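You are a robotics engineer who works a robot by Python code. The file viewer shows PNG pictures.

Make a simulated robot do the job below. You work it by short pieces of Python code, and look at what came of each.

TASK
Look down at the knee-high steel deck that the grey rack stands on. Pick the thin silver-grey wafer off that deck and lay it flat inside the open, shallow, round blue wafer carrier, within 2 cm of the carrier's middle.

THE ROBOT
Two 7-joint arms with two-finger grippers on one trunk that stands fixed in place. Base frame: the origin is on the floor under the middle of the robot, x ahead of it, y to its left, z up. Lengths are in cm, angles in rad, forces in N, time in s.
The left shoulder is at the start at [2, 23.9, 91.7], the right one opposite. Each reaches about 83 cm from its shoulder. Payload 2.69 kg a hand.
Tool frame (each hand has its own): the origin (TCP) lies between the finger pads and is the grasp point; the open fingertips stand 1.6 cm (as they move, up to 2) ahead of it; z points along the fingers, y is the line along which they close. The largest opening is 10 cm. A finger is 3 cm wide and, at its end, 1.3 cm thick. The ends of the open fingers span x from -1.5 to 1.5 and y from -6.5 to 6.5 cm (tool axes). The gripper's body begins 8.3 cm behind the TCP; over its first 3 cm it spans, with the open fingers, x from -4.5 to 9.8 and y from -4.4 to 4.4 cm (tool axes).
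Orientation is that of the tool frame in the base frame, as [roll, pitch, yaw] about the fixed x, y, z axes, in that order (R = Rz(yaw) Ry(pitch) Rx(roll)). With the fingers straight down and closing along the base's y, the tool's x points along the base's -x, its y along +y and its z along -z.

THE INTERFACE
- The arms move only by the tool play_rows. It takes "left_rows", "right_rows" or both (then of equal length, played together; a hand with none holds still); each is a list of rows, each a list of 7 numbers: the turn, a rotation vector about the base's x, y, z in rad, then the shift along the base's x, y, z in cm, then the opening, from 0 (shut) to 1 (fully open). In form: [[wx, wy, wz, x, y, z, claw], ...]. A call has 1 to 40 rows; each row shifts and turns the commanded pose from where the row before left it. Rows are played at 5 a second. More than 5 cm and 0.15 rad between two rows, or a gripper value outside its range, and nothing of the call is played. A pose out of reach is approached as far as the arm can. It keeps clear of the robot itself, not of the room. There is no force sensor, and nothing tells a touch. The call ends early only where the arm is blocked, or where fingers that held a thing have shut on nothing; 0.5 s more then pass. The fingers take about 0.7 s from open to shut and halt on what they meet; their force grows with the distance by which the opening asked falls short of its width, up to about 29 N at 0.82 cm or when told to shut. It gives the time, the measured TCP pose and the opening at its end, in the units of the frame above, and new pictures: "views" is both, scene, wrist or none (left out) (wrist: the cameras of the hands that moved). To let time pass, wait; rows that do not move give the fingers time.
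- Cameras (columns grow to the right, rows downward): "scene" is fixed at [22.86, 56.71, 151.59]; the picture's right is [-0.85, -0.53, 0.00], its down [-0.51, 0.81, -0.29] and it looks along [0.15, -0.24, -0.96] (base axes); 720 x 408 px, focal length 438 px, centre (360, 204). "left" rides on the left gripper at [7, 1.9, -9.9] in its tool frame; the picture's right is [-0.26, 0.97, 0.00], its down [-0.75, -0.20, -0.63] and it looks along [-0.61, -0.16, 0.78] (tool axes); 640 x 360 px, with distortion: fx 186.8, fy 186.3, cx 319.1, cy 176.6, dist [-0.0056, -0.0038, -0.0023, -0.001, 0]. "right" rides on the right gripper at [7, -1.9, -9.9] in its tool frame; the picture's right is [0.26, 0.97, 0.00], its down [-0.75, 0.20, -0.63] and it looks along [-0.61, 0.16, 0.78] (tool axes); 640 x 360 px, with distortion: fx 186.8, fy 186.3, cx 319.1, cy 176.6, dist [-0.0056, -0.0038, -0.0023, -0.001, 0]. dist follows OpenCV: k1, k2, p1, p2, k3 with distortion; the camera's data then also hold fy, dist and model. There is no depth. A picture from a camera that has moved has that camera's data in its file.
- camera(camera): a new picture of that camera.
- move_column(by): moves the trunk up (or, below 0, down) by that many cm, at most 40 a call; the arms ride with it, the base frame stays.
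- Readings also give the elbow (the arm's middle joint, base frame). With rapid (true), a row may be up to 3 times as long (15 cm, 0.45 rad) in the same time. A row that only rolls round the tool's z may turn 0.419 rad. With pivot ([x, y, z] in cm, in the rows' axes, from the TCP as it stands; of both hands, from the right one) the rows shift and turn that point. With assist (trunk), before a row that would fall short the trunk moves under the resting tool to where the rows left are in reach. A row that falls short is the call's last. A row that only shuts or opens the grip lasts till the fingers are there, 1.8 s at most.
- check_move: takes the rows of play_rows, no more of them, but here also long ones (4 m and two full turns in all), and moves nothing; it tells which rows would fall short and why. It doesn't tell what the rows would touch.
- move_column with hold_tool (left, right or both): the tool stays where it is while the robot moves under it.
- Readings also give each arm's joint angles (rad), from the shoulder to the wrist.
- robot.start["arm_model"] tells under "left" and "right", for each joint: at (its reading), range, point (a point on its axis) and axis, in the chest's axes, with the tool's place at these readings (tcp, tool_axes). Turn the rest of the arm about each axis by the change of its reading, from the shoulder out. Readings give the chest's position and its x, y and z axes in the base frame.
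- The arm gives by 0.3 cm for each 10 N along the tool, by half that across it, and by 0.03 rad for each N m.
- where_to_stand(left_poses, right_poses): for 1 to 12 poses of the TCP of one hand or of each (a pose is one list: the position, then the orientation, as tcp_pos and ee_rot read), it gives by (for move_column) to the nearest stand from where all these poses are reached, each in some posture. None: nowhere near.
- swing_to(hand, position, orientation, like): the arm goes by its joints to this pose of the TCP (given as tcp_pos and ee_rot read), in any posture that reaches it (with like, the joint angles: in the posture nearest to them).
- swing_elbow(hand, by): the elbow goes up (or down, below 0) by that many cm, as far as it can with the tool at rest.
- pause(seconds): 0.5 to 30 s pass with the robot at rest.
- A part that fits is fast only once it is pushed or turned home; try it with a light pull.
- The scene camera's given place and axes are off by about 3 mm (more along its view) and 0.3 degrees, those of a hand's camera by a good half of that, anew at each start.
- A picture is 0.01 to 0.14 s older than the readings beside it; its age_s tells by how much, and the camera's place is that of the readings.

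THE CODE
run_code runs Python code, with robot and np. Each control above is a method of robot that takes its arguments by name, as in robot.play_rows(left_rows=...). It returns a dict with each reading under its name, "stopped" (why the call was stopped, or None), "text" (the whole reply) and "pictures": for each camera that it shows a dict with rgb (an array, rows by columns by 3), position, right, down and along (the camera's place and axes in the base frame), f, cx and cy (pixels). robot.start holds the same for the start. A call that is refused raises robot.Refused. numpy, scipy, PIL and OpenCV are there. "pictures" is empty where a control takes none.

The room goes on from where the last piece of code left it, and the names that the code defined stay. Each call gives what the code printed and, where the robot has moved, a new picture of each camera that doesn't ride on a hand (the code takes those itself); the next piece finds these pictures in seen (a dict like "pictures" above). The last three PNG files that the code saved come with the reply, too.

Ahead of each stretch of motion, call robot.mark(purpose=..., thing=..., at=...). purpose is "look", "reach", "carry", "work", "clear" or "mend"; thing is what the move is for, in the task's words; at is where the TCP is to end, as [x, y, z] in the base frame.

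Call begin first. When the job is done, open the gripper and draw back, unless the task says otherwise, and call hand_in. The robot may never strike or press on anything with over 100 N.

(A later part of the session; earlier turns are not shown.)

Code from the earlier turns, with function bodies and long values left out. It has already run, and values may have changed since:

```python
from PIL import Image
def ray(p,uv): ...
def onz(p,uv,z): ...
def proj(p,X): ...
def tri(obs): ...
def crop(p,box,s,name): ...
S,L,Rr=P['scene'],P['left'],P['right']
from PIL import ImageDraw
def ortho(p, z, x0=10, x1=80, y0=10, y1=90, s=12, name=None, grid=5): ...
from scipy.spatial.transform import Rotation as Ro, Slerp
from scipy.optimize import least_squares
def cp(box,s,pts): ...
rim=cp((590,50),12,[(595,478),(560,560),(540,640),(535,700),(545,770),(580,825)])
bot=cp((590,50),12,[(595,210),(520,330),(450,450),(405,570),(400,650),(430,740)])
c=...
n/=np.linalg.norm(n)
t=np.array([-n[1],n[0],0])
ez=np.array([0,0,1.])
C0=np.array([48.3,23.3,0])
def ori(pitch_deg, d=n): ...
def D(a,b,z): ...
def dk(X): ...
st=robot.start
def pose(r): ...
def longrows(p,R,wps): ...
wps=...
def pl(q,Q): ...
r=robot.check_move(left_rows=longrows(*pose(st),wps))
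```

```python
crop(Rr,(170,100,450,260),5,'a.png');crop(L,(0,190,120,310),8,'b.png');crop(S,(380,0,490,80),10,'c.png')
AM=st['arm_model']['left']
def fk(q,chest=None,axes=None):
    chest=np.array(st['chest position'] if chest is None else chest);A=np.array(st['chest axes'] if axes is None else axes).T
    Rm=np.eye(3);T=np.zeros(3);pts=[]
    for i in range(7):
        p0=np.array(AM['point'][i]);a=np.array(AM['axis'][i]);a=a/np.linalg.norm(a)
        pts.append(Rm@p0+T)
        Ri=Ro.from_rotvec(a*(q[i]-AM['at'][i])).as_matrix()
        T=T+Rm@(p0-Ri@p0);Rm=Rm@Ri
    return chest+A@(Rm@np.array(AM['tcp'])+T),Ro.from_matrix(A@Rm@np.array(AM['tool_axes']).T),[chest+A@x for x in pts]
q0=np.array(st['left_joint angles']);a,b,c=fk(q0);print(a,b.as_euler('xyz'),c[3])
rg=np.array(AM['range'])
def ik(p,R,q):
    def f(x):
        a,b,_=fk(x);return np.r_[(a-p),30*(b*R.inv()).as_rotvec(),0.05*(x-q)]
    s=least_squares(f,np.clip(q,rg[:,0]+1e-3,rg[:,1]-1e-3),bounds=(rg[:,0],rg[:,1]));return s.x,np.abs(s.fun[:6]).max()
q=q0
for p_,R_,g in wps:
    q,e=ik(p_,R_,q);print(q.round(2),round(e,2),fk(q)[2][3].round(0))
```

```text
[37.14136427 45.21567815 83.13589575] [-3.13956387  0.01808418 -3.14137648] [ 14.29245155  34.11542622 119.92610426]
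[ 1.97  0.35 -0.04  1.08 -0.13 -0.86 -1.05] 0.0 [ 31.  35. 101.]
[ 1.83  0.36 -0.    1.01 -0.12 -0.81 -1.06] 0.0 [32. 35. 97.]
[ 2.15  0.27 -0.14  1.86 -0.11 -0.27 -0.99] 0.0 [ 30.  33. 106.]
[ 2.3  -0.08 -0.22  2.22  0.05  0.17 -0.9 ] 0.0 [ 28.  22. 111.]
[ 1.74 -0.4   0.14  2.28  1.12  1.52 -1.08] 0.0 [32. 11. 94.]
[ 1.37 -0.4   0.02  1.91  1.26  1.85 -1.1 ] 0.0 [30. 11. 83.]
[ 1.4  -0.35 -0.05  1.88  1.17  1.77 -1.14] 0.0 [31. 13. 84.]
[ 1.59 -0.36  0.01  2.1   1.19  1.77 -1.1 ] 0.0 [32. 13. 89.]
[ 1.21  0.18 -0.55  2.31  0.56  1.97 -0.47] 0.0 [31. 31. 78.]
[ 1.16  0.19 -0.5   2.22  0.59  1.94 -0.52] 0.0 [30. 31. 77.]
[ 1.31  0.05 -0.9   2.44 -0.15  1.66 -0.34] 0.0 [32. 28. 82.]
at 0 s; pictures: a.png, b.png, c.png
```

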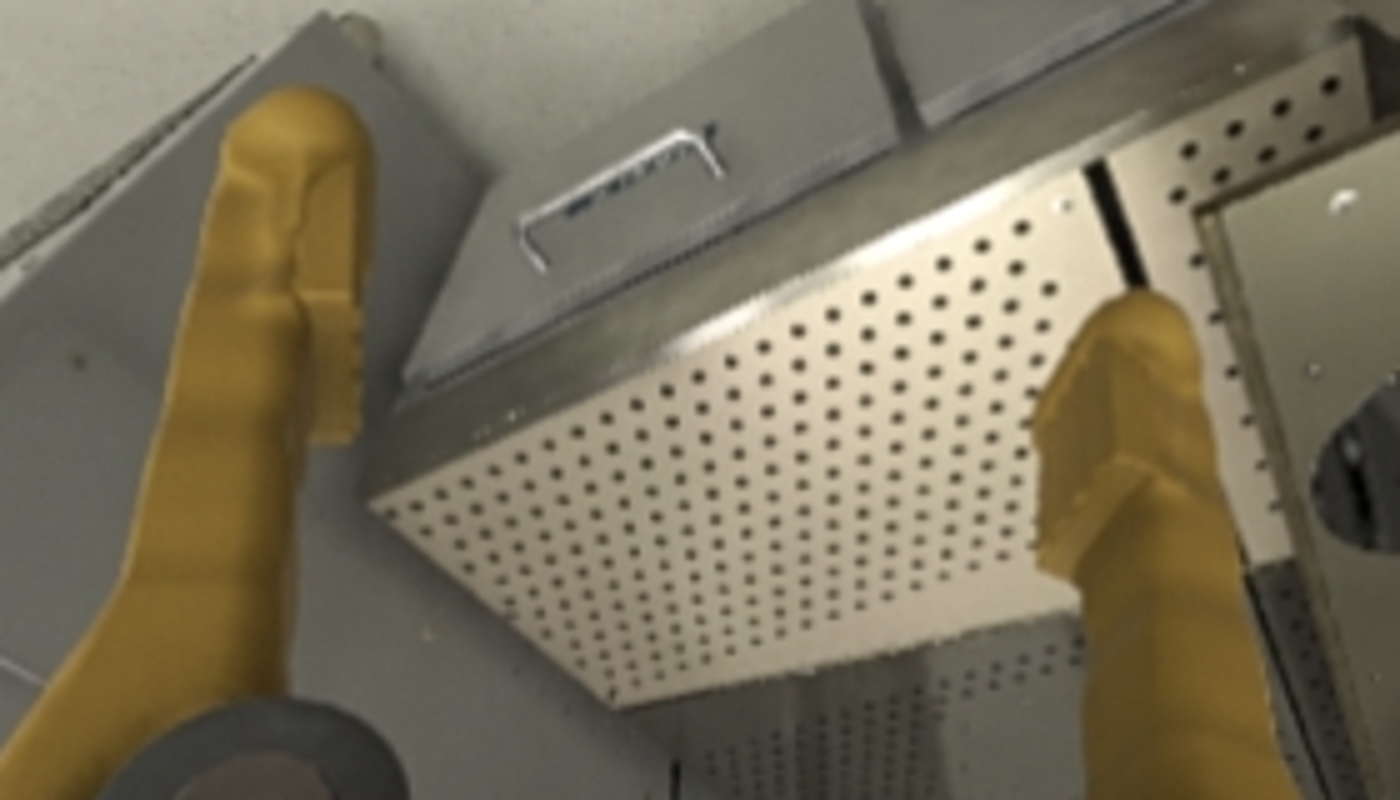

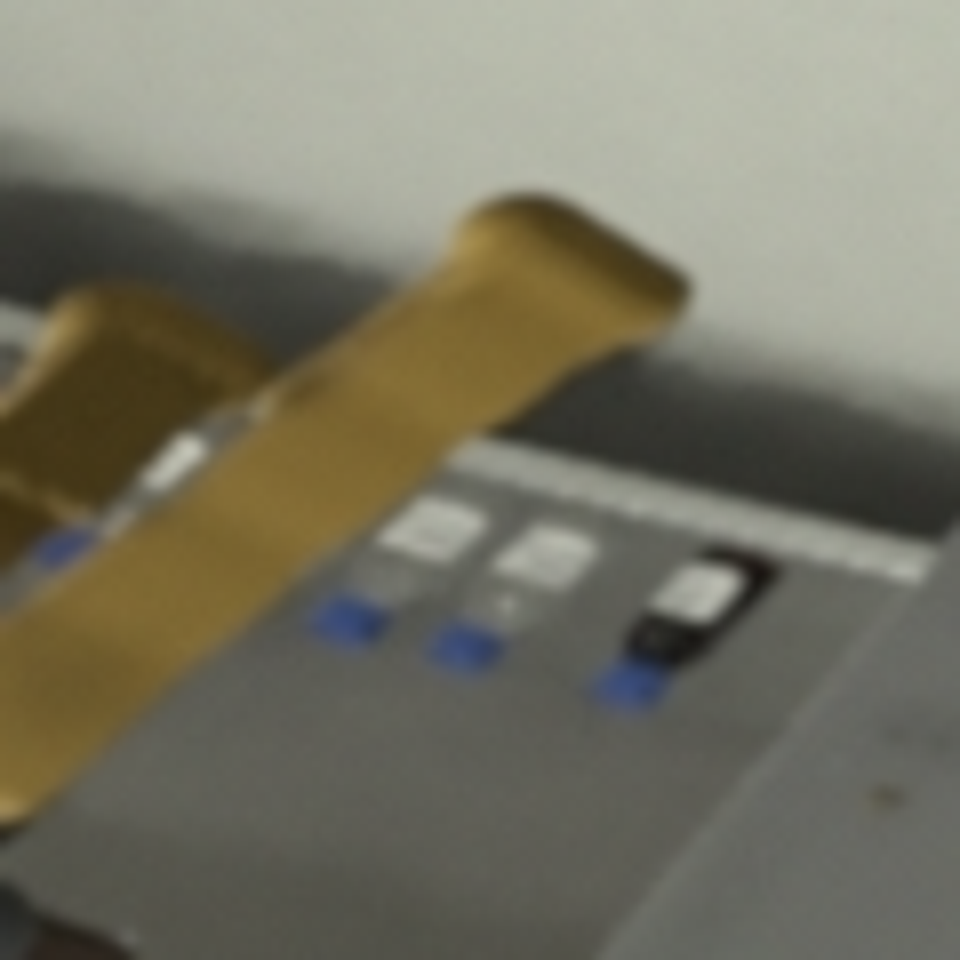

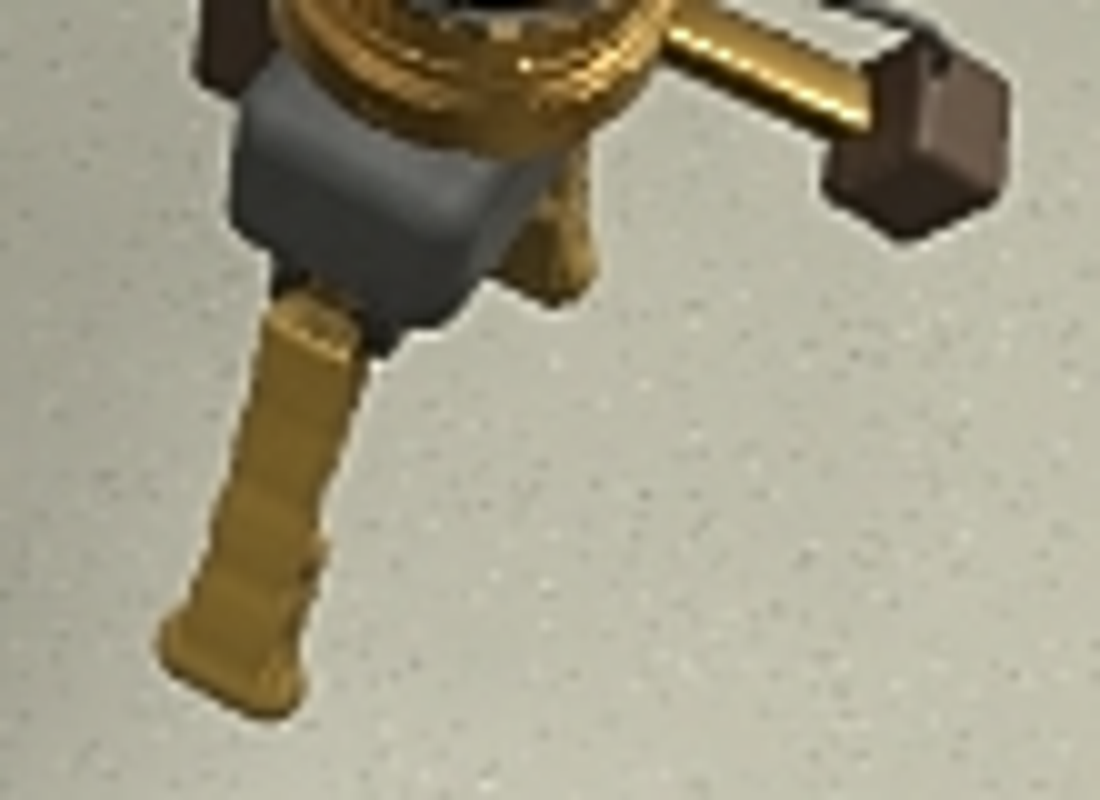

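```python
from scipy.interpolate import CubicSpline, PchipInterpolator
cmd={'p':pose(st)[0],'R':pose(st)[1],'g':1.0}
def plan(wps,N,ts=None):
    ps=np.array([cmd['p']]+[w[0] for w in wps]);Rs=[cmd['R']]+[w[1] for w in wps];gs=[cmd['g']]+[w[2] for w in wps]
    rv=np.array([(R*Rs[0].inv()).as_rotvec() for R in Rs])
    if ts is None:
        d=np.linalg.norm(np.diff(ps,axis=0),axis=1)+15*np.linalg.norm(np.diff(rv,axis=0),axis=1)+1e-6
        ts=np.r_[0,np.cumsum(d)]/d.sum()
    f=PchipInterpolator(ts,np.c_[ps,rv,gs])
    u=(np.arange(N)+.5)/N; v=np.minimum(1,np.minimum(u,1-u)/.3); v=np.sin(v*np.pi/2); s=np.cumsum(v)/v.sum()
    out=[(x[:3],Ro.from_rotvec(x[3:6])*Rs[0],float(np.clip(x[6],0,1))) for x in f(np.clip(s,0,1))]
    return out
log=[]
def play(path,views='both',**k):
    rows=longrows(cmd['p'],cmd['R'],path)
    r=robot.play_rows(left_rows=rows,views=views,**k)
    cmd['p'],cmd['R'],cmd['g']=path[-1]
    p,R=pose(r);log.append(r)
    print('stopped',r['stopped'],'t',r['t'],'deck',dk(p).round(2),'err',(p-cmd['p']).round(2),(R*cmd['R'].inv()).as_rotvec().round(3),'w',r['left_gripper_width'])
    print(r['left_joint angles'],r['left_elbow'],r['chest position'])
    return r
def chk(path): return robot.check_move(left_rows=longrows(cmd['p'],cmd['R'],path))['text']
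def save(p,name,s=2):
    im=Image.fromarray(p['rgb']); im.resize((im.width*s,im.height*s),Image.LANCZOS).save(name)
def fl(x): return [round(float(a),2) for a in x]
path=plan([(D(17.8,8.7,60.5),ori(65),0)],13)
print(chk(path))
robot.mark(purpose='reach',thing='wafer',at=fl(D(17.8,8.7,58)))
r=play(path);L1=r['pictures']['left'];save(L1,'a.png');ortho(L1,55.8,35,75,20,60,24,'b.png');
```

```text
every row is in reach
stopped None t 4.0 deck [17.41  8.8  60.59] err [-0.35 -0.2   0.09] [-0.001  0.001 -0.002] w 0.0
[2.059, 0.094, -0.269, 1.569, -0.372, -0.126, -0.606] [31.68, 27.28, 104.27] [1.57, 0.1, 91.7]
at 4 s; pictures: scene, a.png, b.png
```

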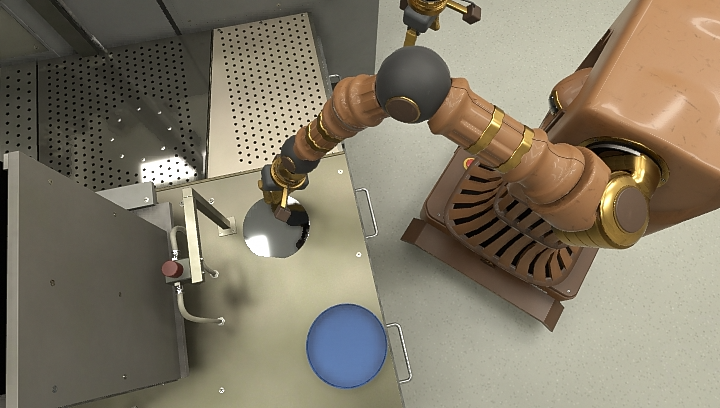

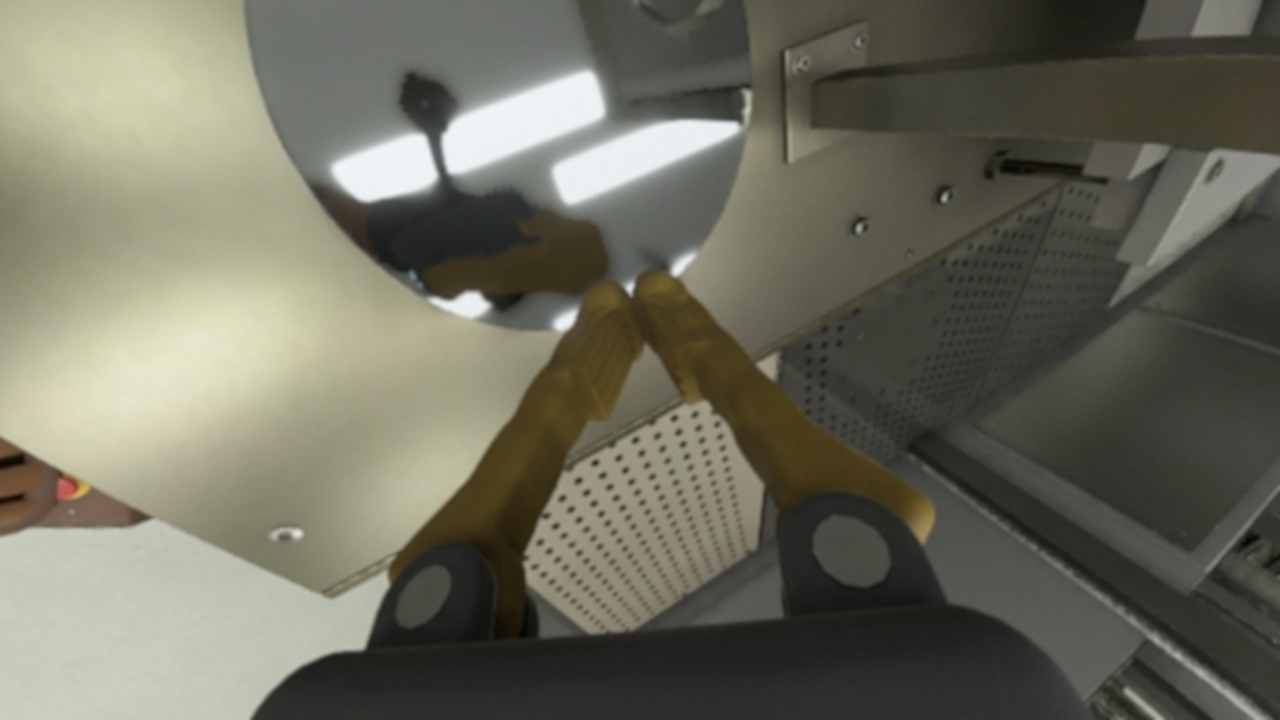

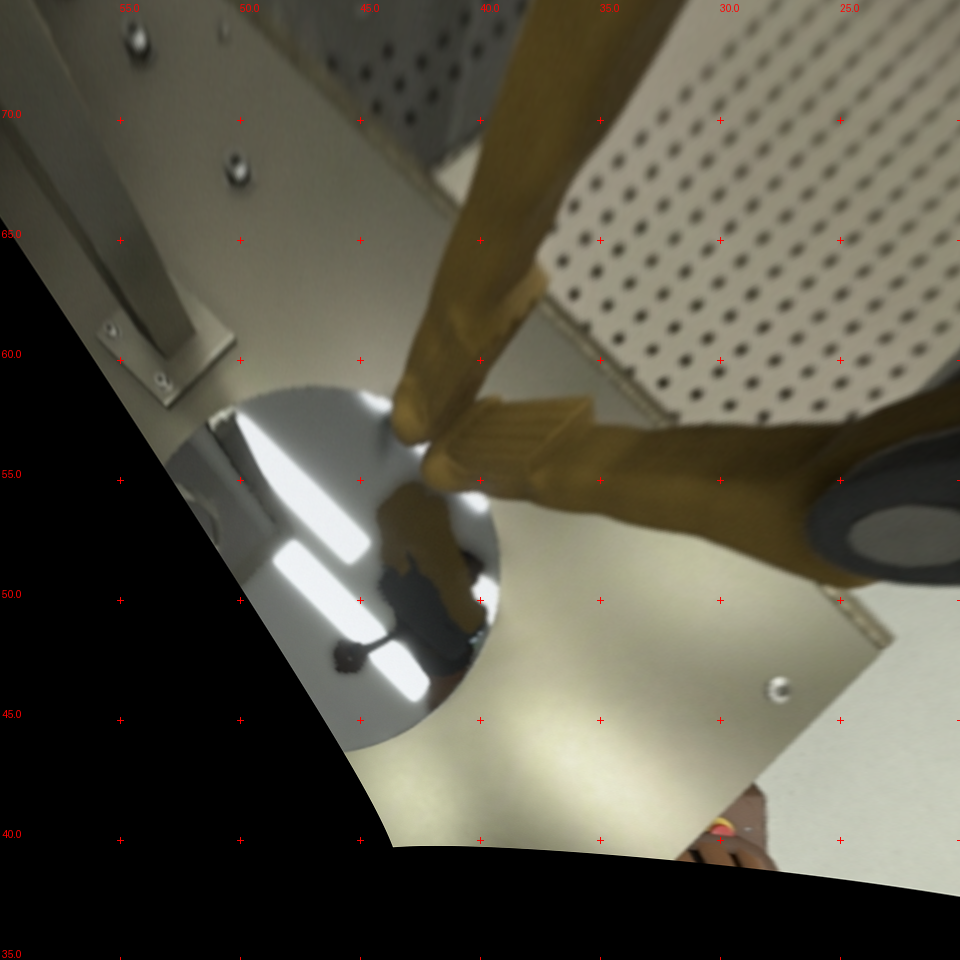

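```python
S1=r['pictures']['scene']
print(r['text'])
r2=robot.camera(camera='scene');S2=r2['pictures']['scene'];print(r2['text'])
r2=robot.camera(camera='left');L2=r2['pictures']['left'];R2=robot.camera(camera='right')['pictures']['right']
ims=[ortho(p,55.8,40,65,30,60,20,grid=0) for p in (S1,S2,L2,R2)]
Image.fromarray(np.vstack([np.hstack(ims[:2]),np.hstack(ims[2:])])).save('a.png')
save(R2,'b.png');crop(L2,(170,20,400,230),5,'c.png')
```

```text
t: 4.0
left_tcp_pos: [54.54, 41.78, 60.59]
left_ee_rot: [2.707, 0.0, 2.346]
left_gripper_width: 0.0
left_joint angles: [2.059, 0.094, -0.269, 1.569, -0.372, -0.126, -0.606]
left_elbow: [31.68, 27.28, 104.27]
right_tcp_pos: [42.94, 3.27, 77.86]
right_ee_rot: [-3.141, -0.002, 3.141]
right_gripper_width: 10.02
right_joint angles: [2.007, 0.106, 1.262, 1.559, 2.004, 1.339, -1.806]
right_elbow: [31.36, -24.5, 104.71]
left joints allow a turn about the tool's z of: [3.142, -4.887]
trunk travel left (down, up): [-14.4, 54.6]
chest position: [1.57, 0.1, 91.7]
chest axes: [[0.9999, -0.0001, -0.0173], [0.0001, 1.0, 0.0], [0.0173, 0.0, 0.9999]]
taken
at 4 s; pictures: a.png, b.png, c.png
```

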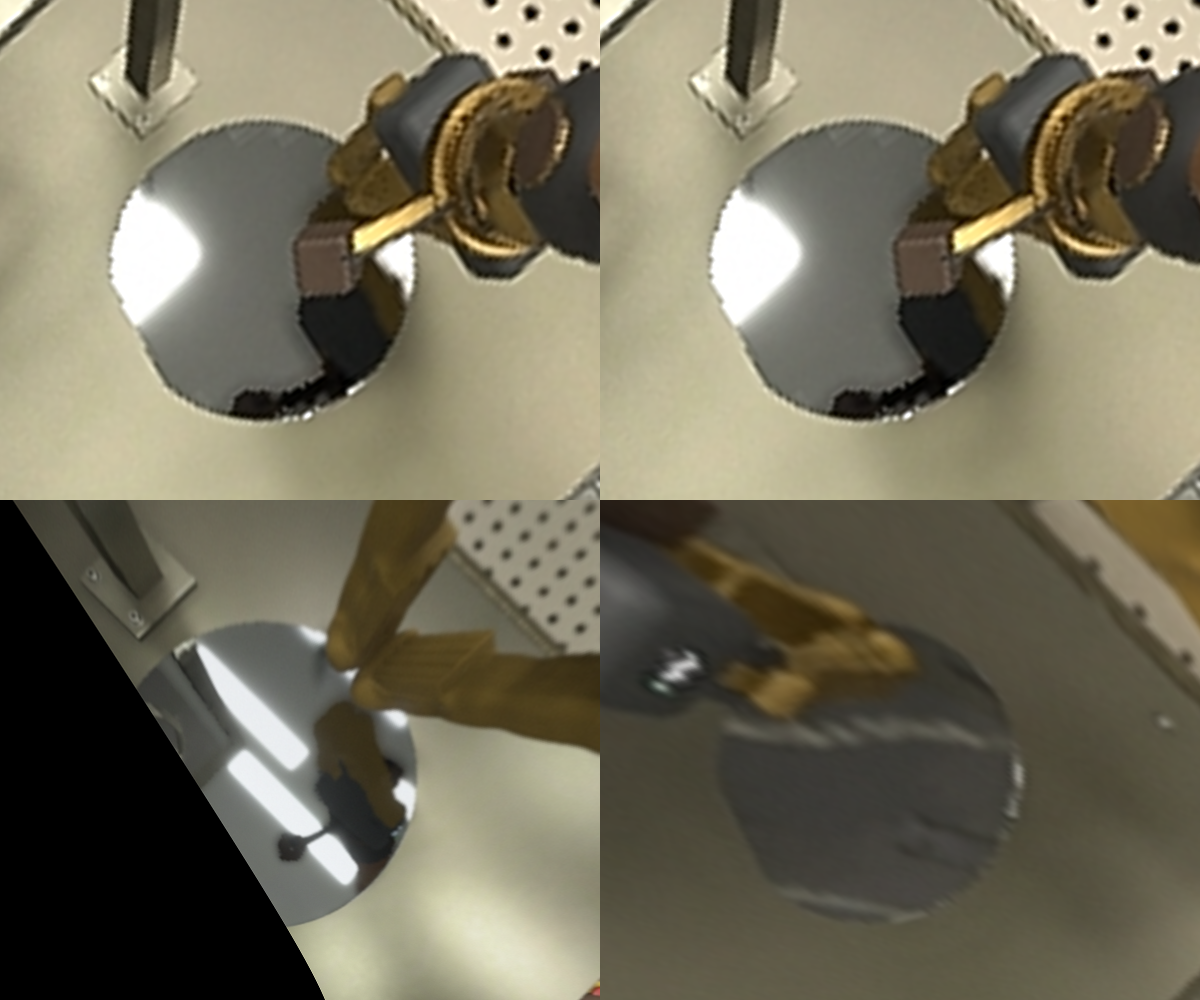

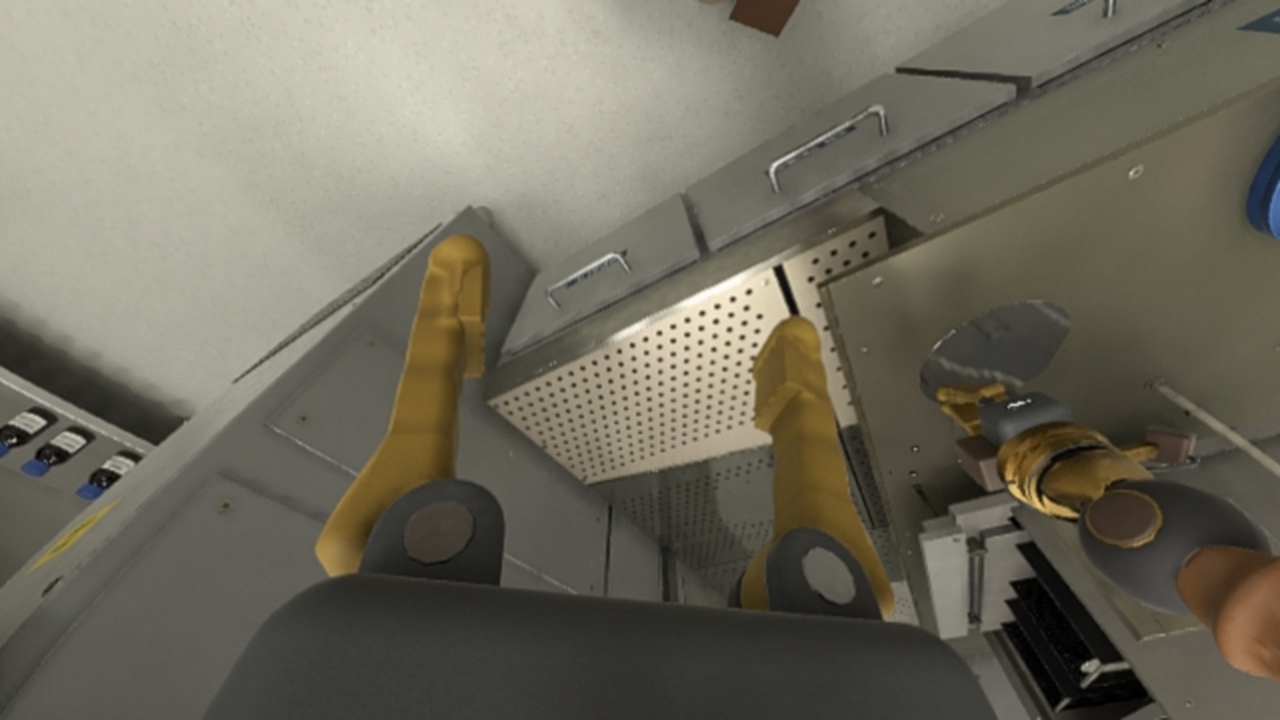

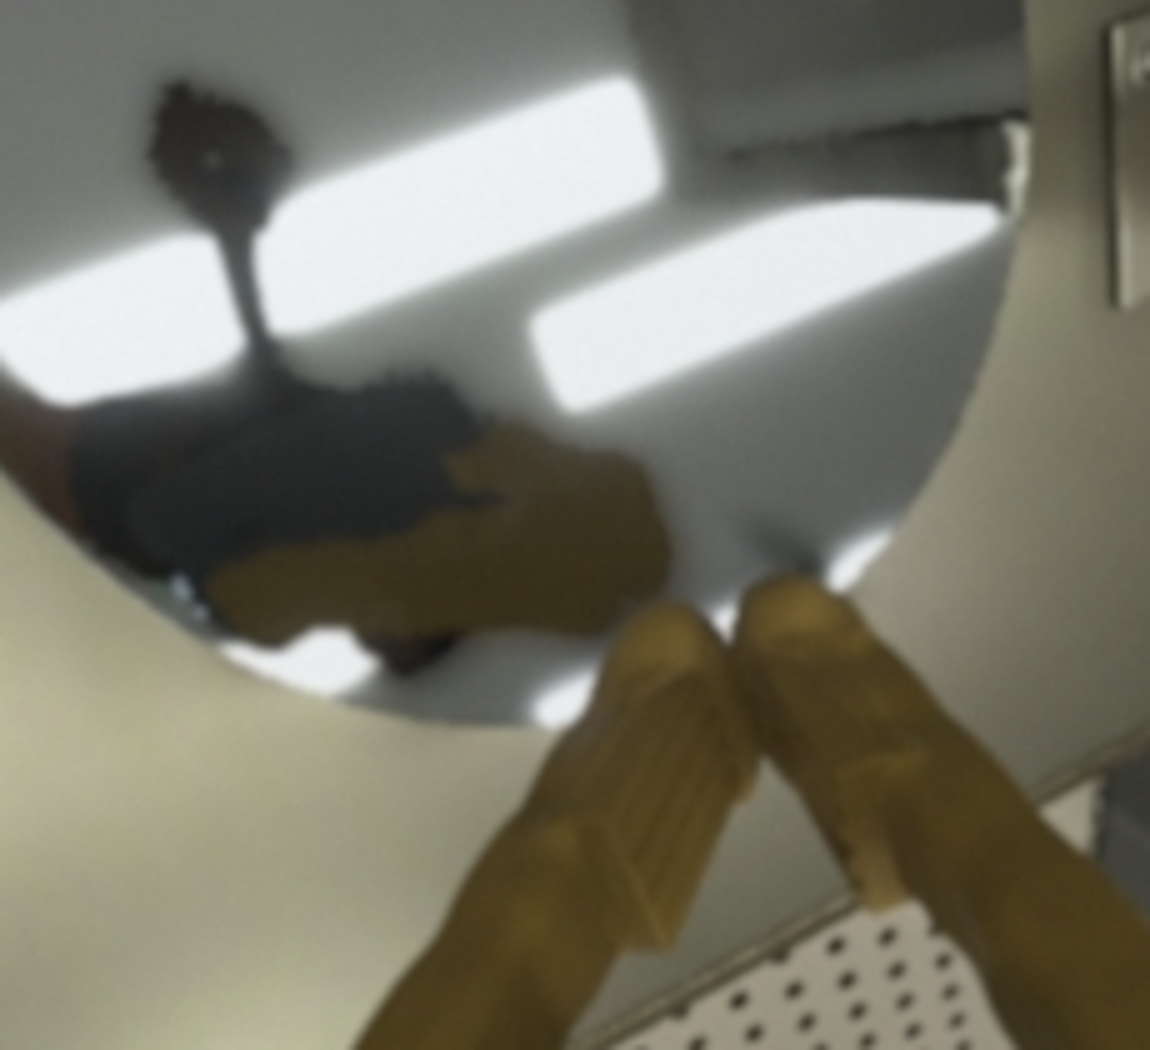

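```python
from scipy.ndimage import map_coordinates, gaussian_filter1d
def edgepts(p,c,rad,z,angs,w=0.7):
    out=[]
    for a in np.radians(angs):
        rr=np.linspace(rad-w,rad+w,71);X=np.stack([c[0]+rr*np.cos(a),c[1]+rr*np.sin(a),np.full(71,z)],1)
        uv=proj(p,X);H,W=p['rgb'].shape[:2]
        if uv.min()<1 or uv[:,0].max()>W-2 or uv[:,1].max()>H-2: continue
        v=np.stack([map_coordinates(p['rgb'][...,k].astype(float),[uv[:,1],uv[:,0]],order=1) for k in range(3)],1)
        g=np.linalg.norm(gaussian_filter1d(v,3,axis=0,order=1),axis=1);out.append(uv[g.argmax()])
    return np.array(out)
def fitc(p,uv,z):
    X=onz(p,uv,z)[:,:2]
    s=least_squares(lambda k:np.linalg.norm(X-k[:2],axis=1)-k[2],np.r_[X.mean(0),7.5],loss='soft_l1',f_scale=.03)
    s=least_squares(lambda k:np.linalg.norm(X-k[:2],axis=1)-k[2],s.x,loss='cauchy',f_scale=.03)
    return s.x.round(2),np.median(np.abs(s.fun)).round(3)
for nm,p in [('S',S2),('L',L2),('R',R2)]:
    uv=edgepts(p,(51.4,46.9),7.5,55.8,np.arange(0,360,3))
    for z in (55.8,56.0): print(nm,z,fitc(p,uv,z))
print(tri([(L,(251,139.3)),(L2,(142.8,267.2)),(Rr,(438.3,140))]))
print(tri([(L,(364.5,189)),(L2,(430,113)),(S,(211.2,200.2))]))
print(tri([(L,(237.5,150)),(L2,(165,298)),(Rr,(408.5,142))]))
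print(dk(onz(L2,[(0,218),(76,258),(150,291)],55.8)), dk(onz(L,[(289,0),(270,56),(240,143)],55.8)))
# fingertip geometry in the tool frame
p_,R_=pose(r)
def totool(p,uv,x,pp,RR):
    v=RR.inv().apply(ray(p,uv));o=RR.inv().apply(p['position']-pp);return o+v*((x-o[0])/v[:,0])[:,None]
print(totool(L2,cp((170,20),5,[(610,650),(635,615),(670,600),(705,615),(725,650),(735,630),(750,590),(790,574),(830,588),(860,620),(585,825),(840,770)]),1.5,p_,R_).round(2))
```

```text
S 55.8 (array([51.48, 46.9 ,  7.5 ]), np.float64(0.048))
S 56.0 (array([51.42, 46.92,  7.49]), np.float64(0.048))
L 55.8 (array([51.22, 46.84,  7.68]), np.float64(0.039))
L 56.0 (array([51.18, 46.82,  7.57]), np.float64(0.038))
R 55.8 (array([51.39, 46.41,  7.36]), np.float64(0.138))
R 56.0 (array([51.3 , 46.13,  7.31]), np.float64(0.137))
(array([46.31338459, 27.69160824, 55.94481042]), [array([-0.2,  0.2]), array([ 0.8, -0.4]), array([ 0.3, -0.3])])
(array([67.22954027, 49.86477017, 56.20311787]), [array([0.2, 0.6]), array([-1.1,  0.3]), array([0.2, 0.4])])
(array([48.33025345, 22.8338471 , 55.4603977 ]), [array([-1.,  1.]), array([ 0.7, -3. ]), array([ 0.8, -0.2])])
[[-0.48992382 12.53096112 55.8       ]
 [-0.46859225  7.94524435 55.8       ]
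 [-0.27337661  1.50606011 55.8       ]] [[-0.54567879 28.88380243 55.8       ]
 [-0.38223516 21.06072814 55.8       ]
 [-0.14795418  2.36810494 55.8       ]]
[[ 1.5  -1.26  0.75]
 [ 1.5  -1.    1.54]
 [ 1.5  -0.52  1.73]
 [ 1.5  -0.    1.07]
 [ 1.5   0.28  0.08]
 [ 1.5   0.4   0.5 ]
 [ 1.5   0.6   1.46]
 [ 1.5   1.14  1.63]
 [ 1.5   1.63  0.99]
 [ 1.5   1.92  0.04]
 [ 1.5  -1.1  -2.68]
 [ 1.5   1.48 -2.65]]
at 4 s; pictures: none, as the robot has not moved
```

```python
path=plan([(D(17.7,14.2,59.3),ori(65),0),(D(17.7,14.65,57.95),ori(65),0)],8,ts=[0,.6,1])
robot.mark(purpose='reach',thing='wafer',at=fl(path[-1][0]))
r=play(path);L3=r['pictures']['left'];save(L3,'a.png');crop(L3,(240,90,400,220),7,'b.png')
R3=robot.camera(camera='right')['pictures']['right'];crop(R3,(450,130,570,220),9,'c.png')
```

```text
stopped None t 6.1 deck [17.53 14.7  57.95] err [-0.16 -0.09  0.  ] [-0.001  0.001 -0.002] w 0.0
[2.033, 0.176, -0.328, 1.658, -0.407, 0.023, -0.644] [31.41, 30.44, 103.61] [1.57, 0.1, 91.7]
at 6 s; pictures: scene, a.png, b.png, c.png
```

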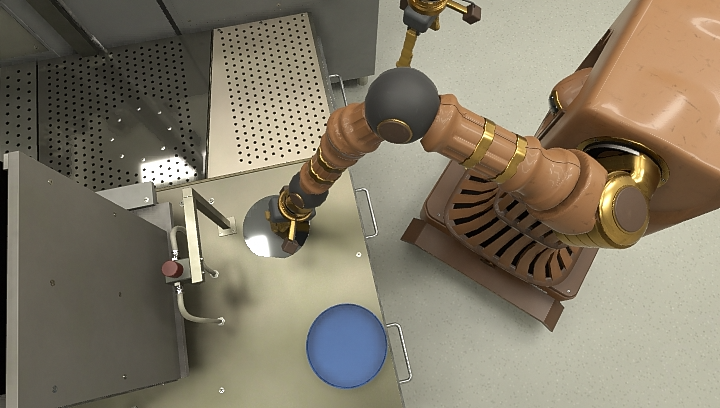

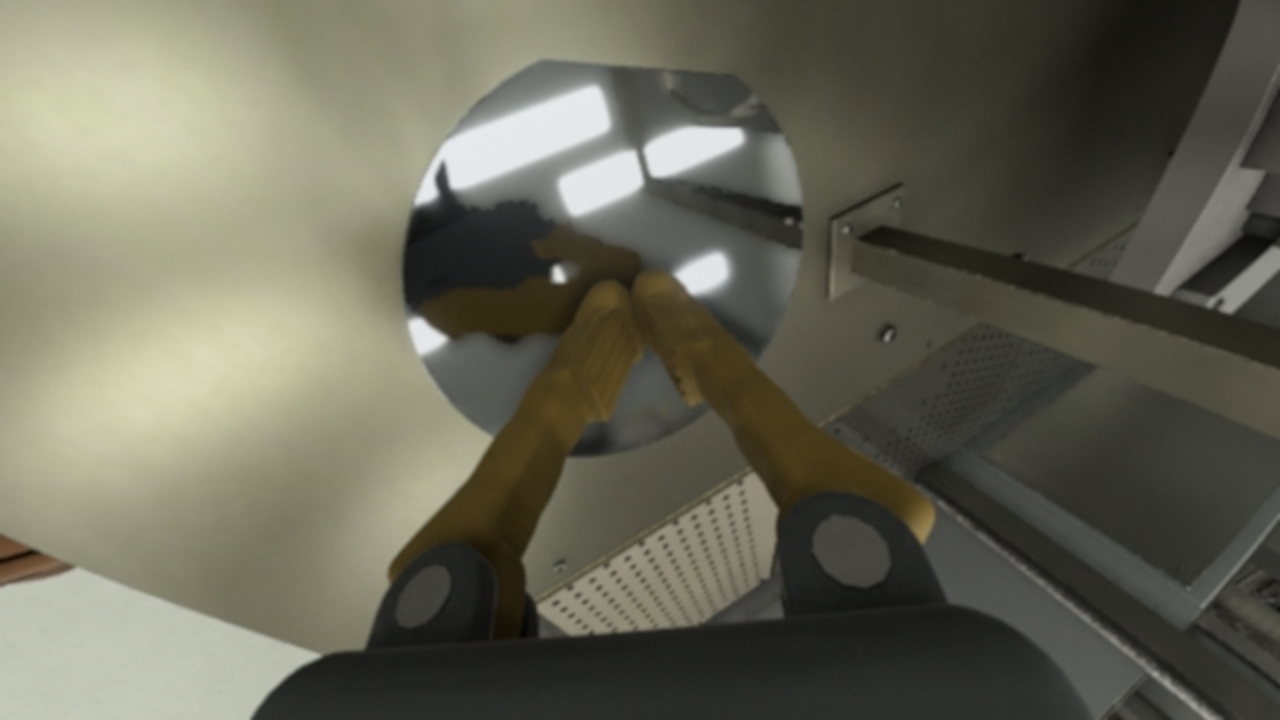

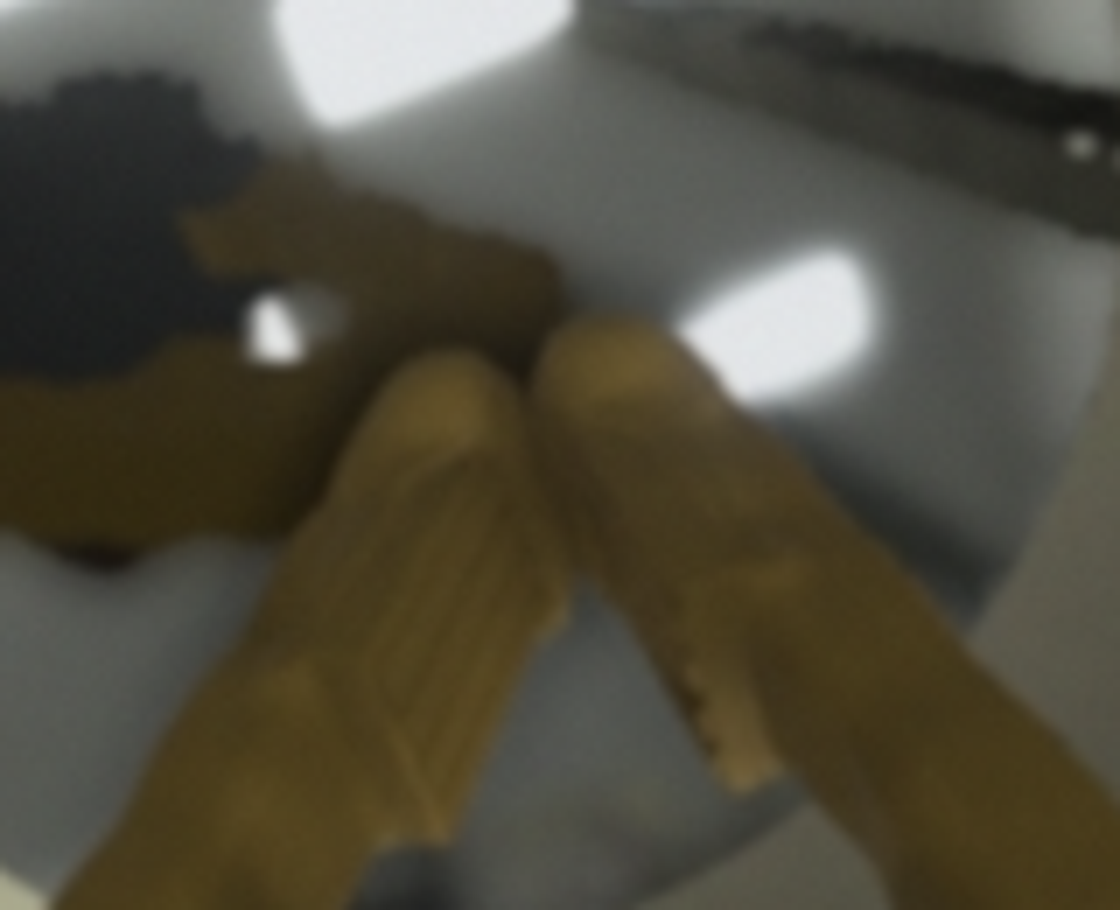

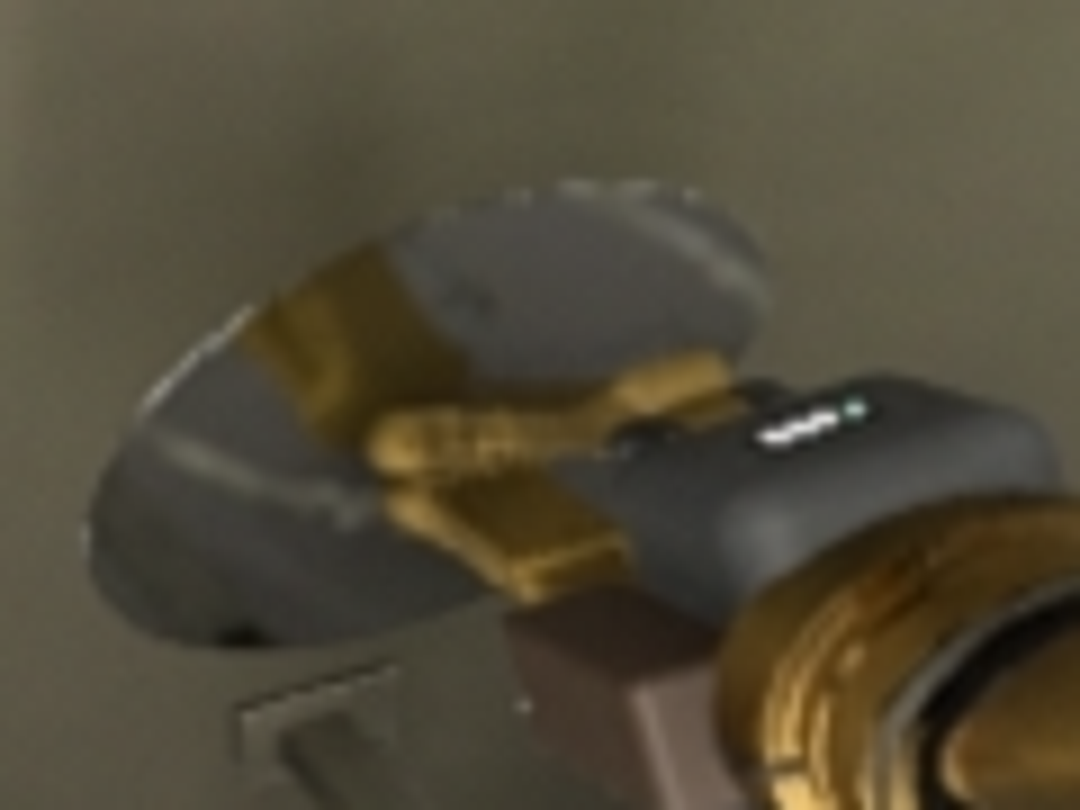

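```python
uv=edgepts(L3,(51.25,46.85),7.5,56.0,np.r_[np.arange(-20,85,2),np.arange(145,275,2)],w=.5)
for z in (55.8,55.9,56.0,56.1): print(z,fitc(L3,uv,z))
print(tri([(L2,(430,113)),(L3,(443.5,166.5)),(L,(364.5,189))]))
print(tri([(L2,(391.5,25)),(L3,(414.5,109.5))]),tri([(L2,(393,82)),(L3,(414.5,149.5))]))
print(dk(onz(L3,[(0,266.5),(38,283.5),(160,326.5)],55.9)))
# mirror check: project the lower fingertip's near end and its image for some gaps
p_,R_=pose(r)
im=Image.fromarray(L3['rgb']).crop((260,105,360,185)).resize((1100,880),Image.BICUBIC).point(lambda v:min(255,int(v*2.2)));Dd=ImageDraw.Draw(im)
an=np.linspace(0,2*np.pi,40)
for yc in (-.62,.62):
    X=p_+R_.apply(np.stack([np.full(40,1.3),yc+.62*np.cos(an),1.2+.62*np.sin(an)],1));print(X[:,2].min())
    for XX,col in [(X,'red'),(X*[1,1,-1]+[0,0,2*55.95],'cyan'),(X*[1,1,-1]+[0,0,2*55.65],'lime')]:
        u=(proj(L3,XX)-[260,105]+.5)*11;Dd.line([tuple(a) for a in u],fill=col)
im.save('a.png')
```

```text
55.8 (array([51.44, 46.67,  7.75]), np.float64(0.035))
55.9 (array([51.37, 46.69,  7.68]), np.float64(0.034))
56.0 (array([51.31, 46.71,  7.62]), np.float64(0.034))
56.1 (array([51.25, 46.74,  7.55]), np.float64(0.034))
(array([66.62167678, 49.81066444, 56.66873908]), [array([-0.4, -0.5]), array([-0.1,  0.4]), array([0.1, 0.2])])
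(array([57.58769121, 52.70229676, 56.39871726]), [array([-0.4,  0.2]), array([ 0.4, -0.1])]) (array([60.3106112 , 49.91399273, 56.54437252]), [array([ 0.6, -0.3]), array([-0.6,  0.2])])
[[-0.58526828 16.70578677 55.9       ]
 [-0.5946368  14.71097068 55.9       ]
 [-0.43530575  5.30911334 55.9       ]]
55.982115517121684
56.50420630275769
at 6 s; pictures: a.png
```

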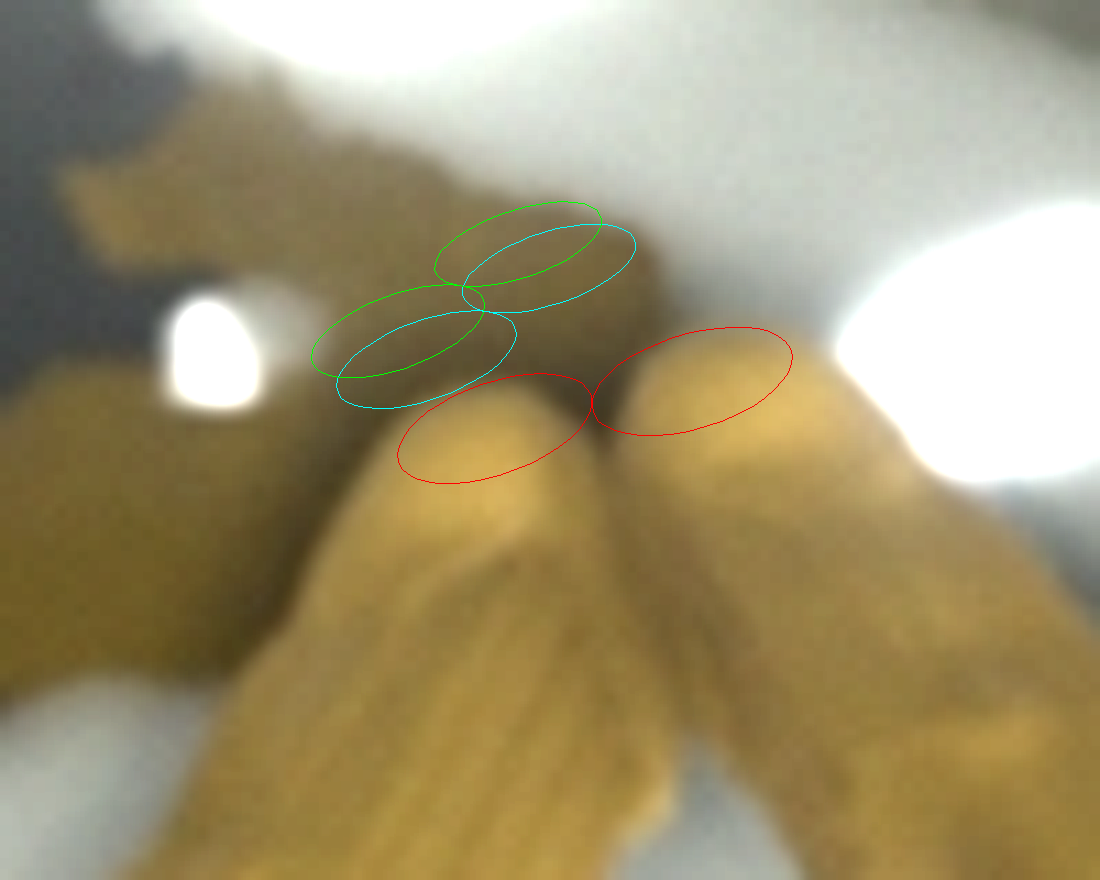

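```python
path=[(D(17.7,14.65,57.7),ori(65),0)]
for s_ in (0.2,1.0,2.2,3.5,4.6,5.0): path.append((D(17.7-s_,14.65,57.7),ori(65),0))
robot.mark(purpose='work',thing='wafer',at=fl(D(1.8,14.65,57.7)))
r=play(path);L4=r['pictures']['left'];save(L4,'a.png')
def dortho(p,z,n0,n1,t0,t1,s=24,name=None,grid=2):
    q=dict(p);M=np.stack([n,t,ez]);q['position']=M@(p['position']-C0)
    for k in ('right','down','along'): q[k]=M@p[k]
    return ortho(q,z,n0,n1,t0,t1,s,name,grid)
dortho(r['pictures']['scene'],55.9,-6,30,-2,34,24,'b.png');
```

```text
stopped None t 7.8 deck [12.55 14.69 57.88] err [-0.14 -0.07  0.18] [-0.001 -0.002 -0.003] w 0.0
[2.051, 0.037, -0.365, 1.85, -0.342, 0.166, -0.592] [31.83, 26.21, 104.15] [1.56, 0.09, 91.7]
at 8 s; pictures: scene, a.png, b.png
```

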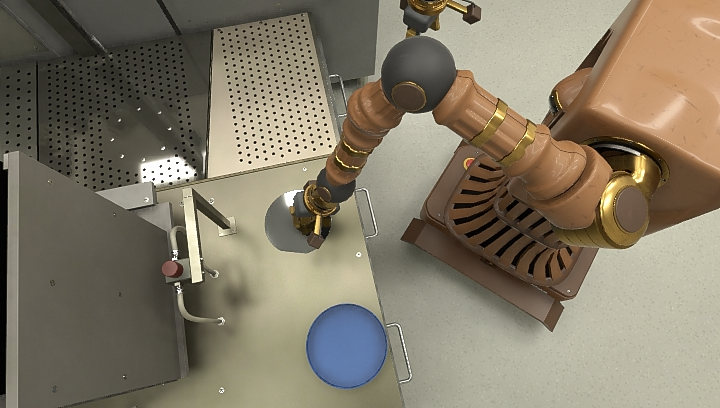

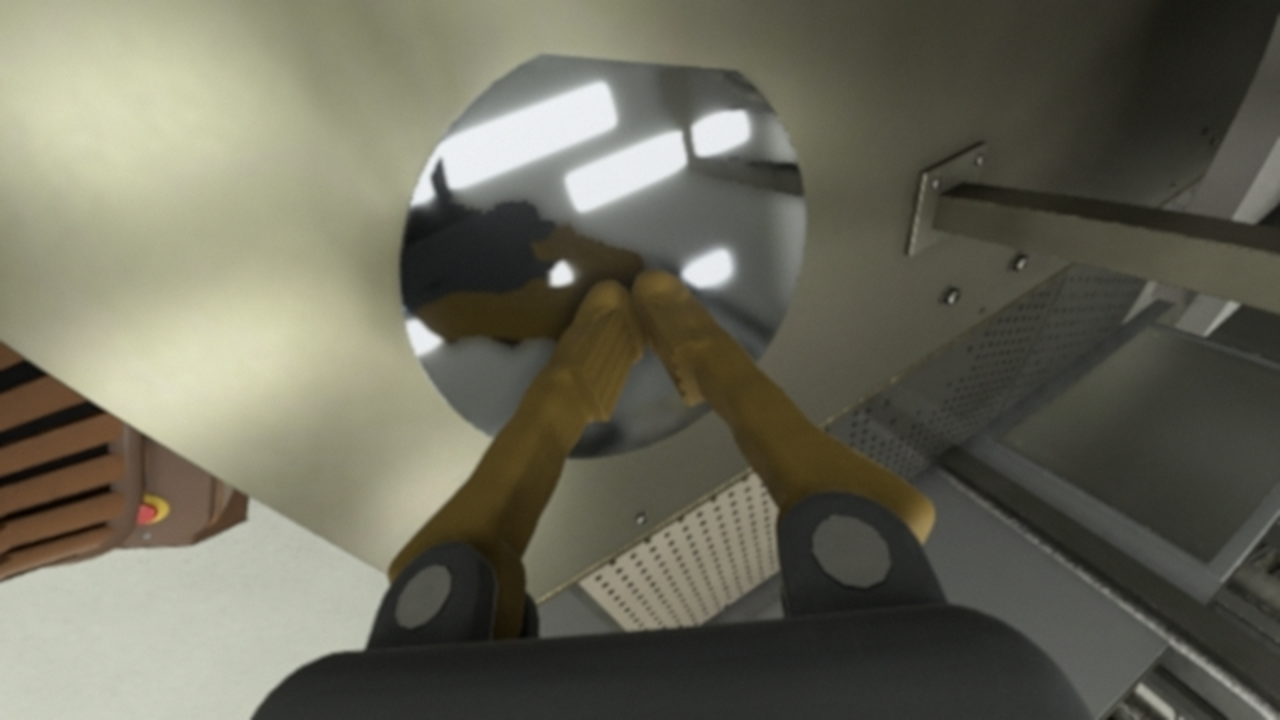

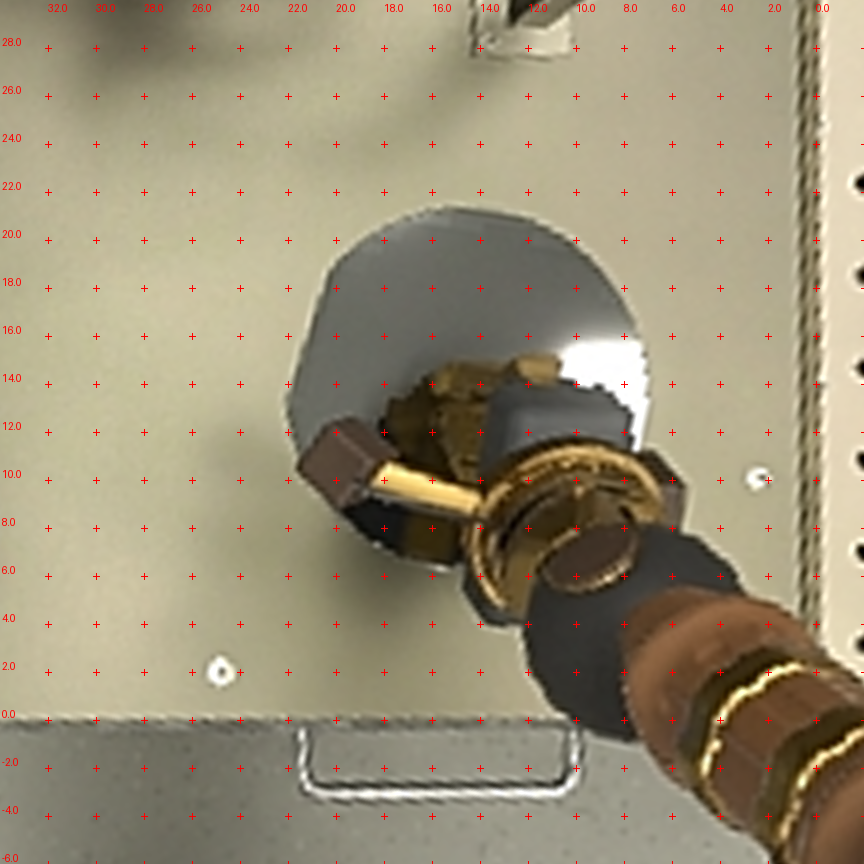

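```python
path=plan([(D(2.1,14.65,57.7),ori(65),0)],10)
print(chk(path))
r=play(path);L5=r['pictures']['left'];S5=r['pictures']['scene'];save(L5,'a.png')
dortho(S5,55.9,-10,20,-2,34,24,'b.png');dortho(L5,56.1,-10,20,-2,34,24,'c.png');
```

```text
every row is in reach
stopped None t 10.2 deck [ 1.89 14.93 57.92] err [-0.35  0.05  0.22] [ 0.001 -0.001 -0.003] w 0.0
[2.073, -0.237, -0.335, 2.196, -0.175, 0.408, -0.518] [31.06, 17.3, 104.42] [1.56, 0.09, 91.7]
at 10 s; pictures: scene, a.png, b.png, c.png
```

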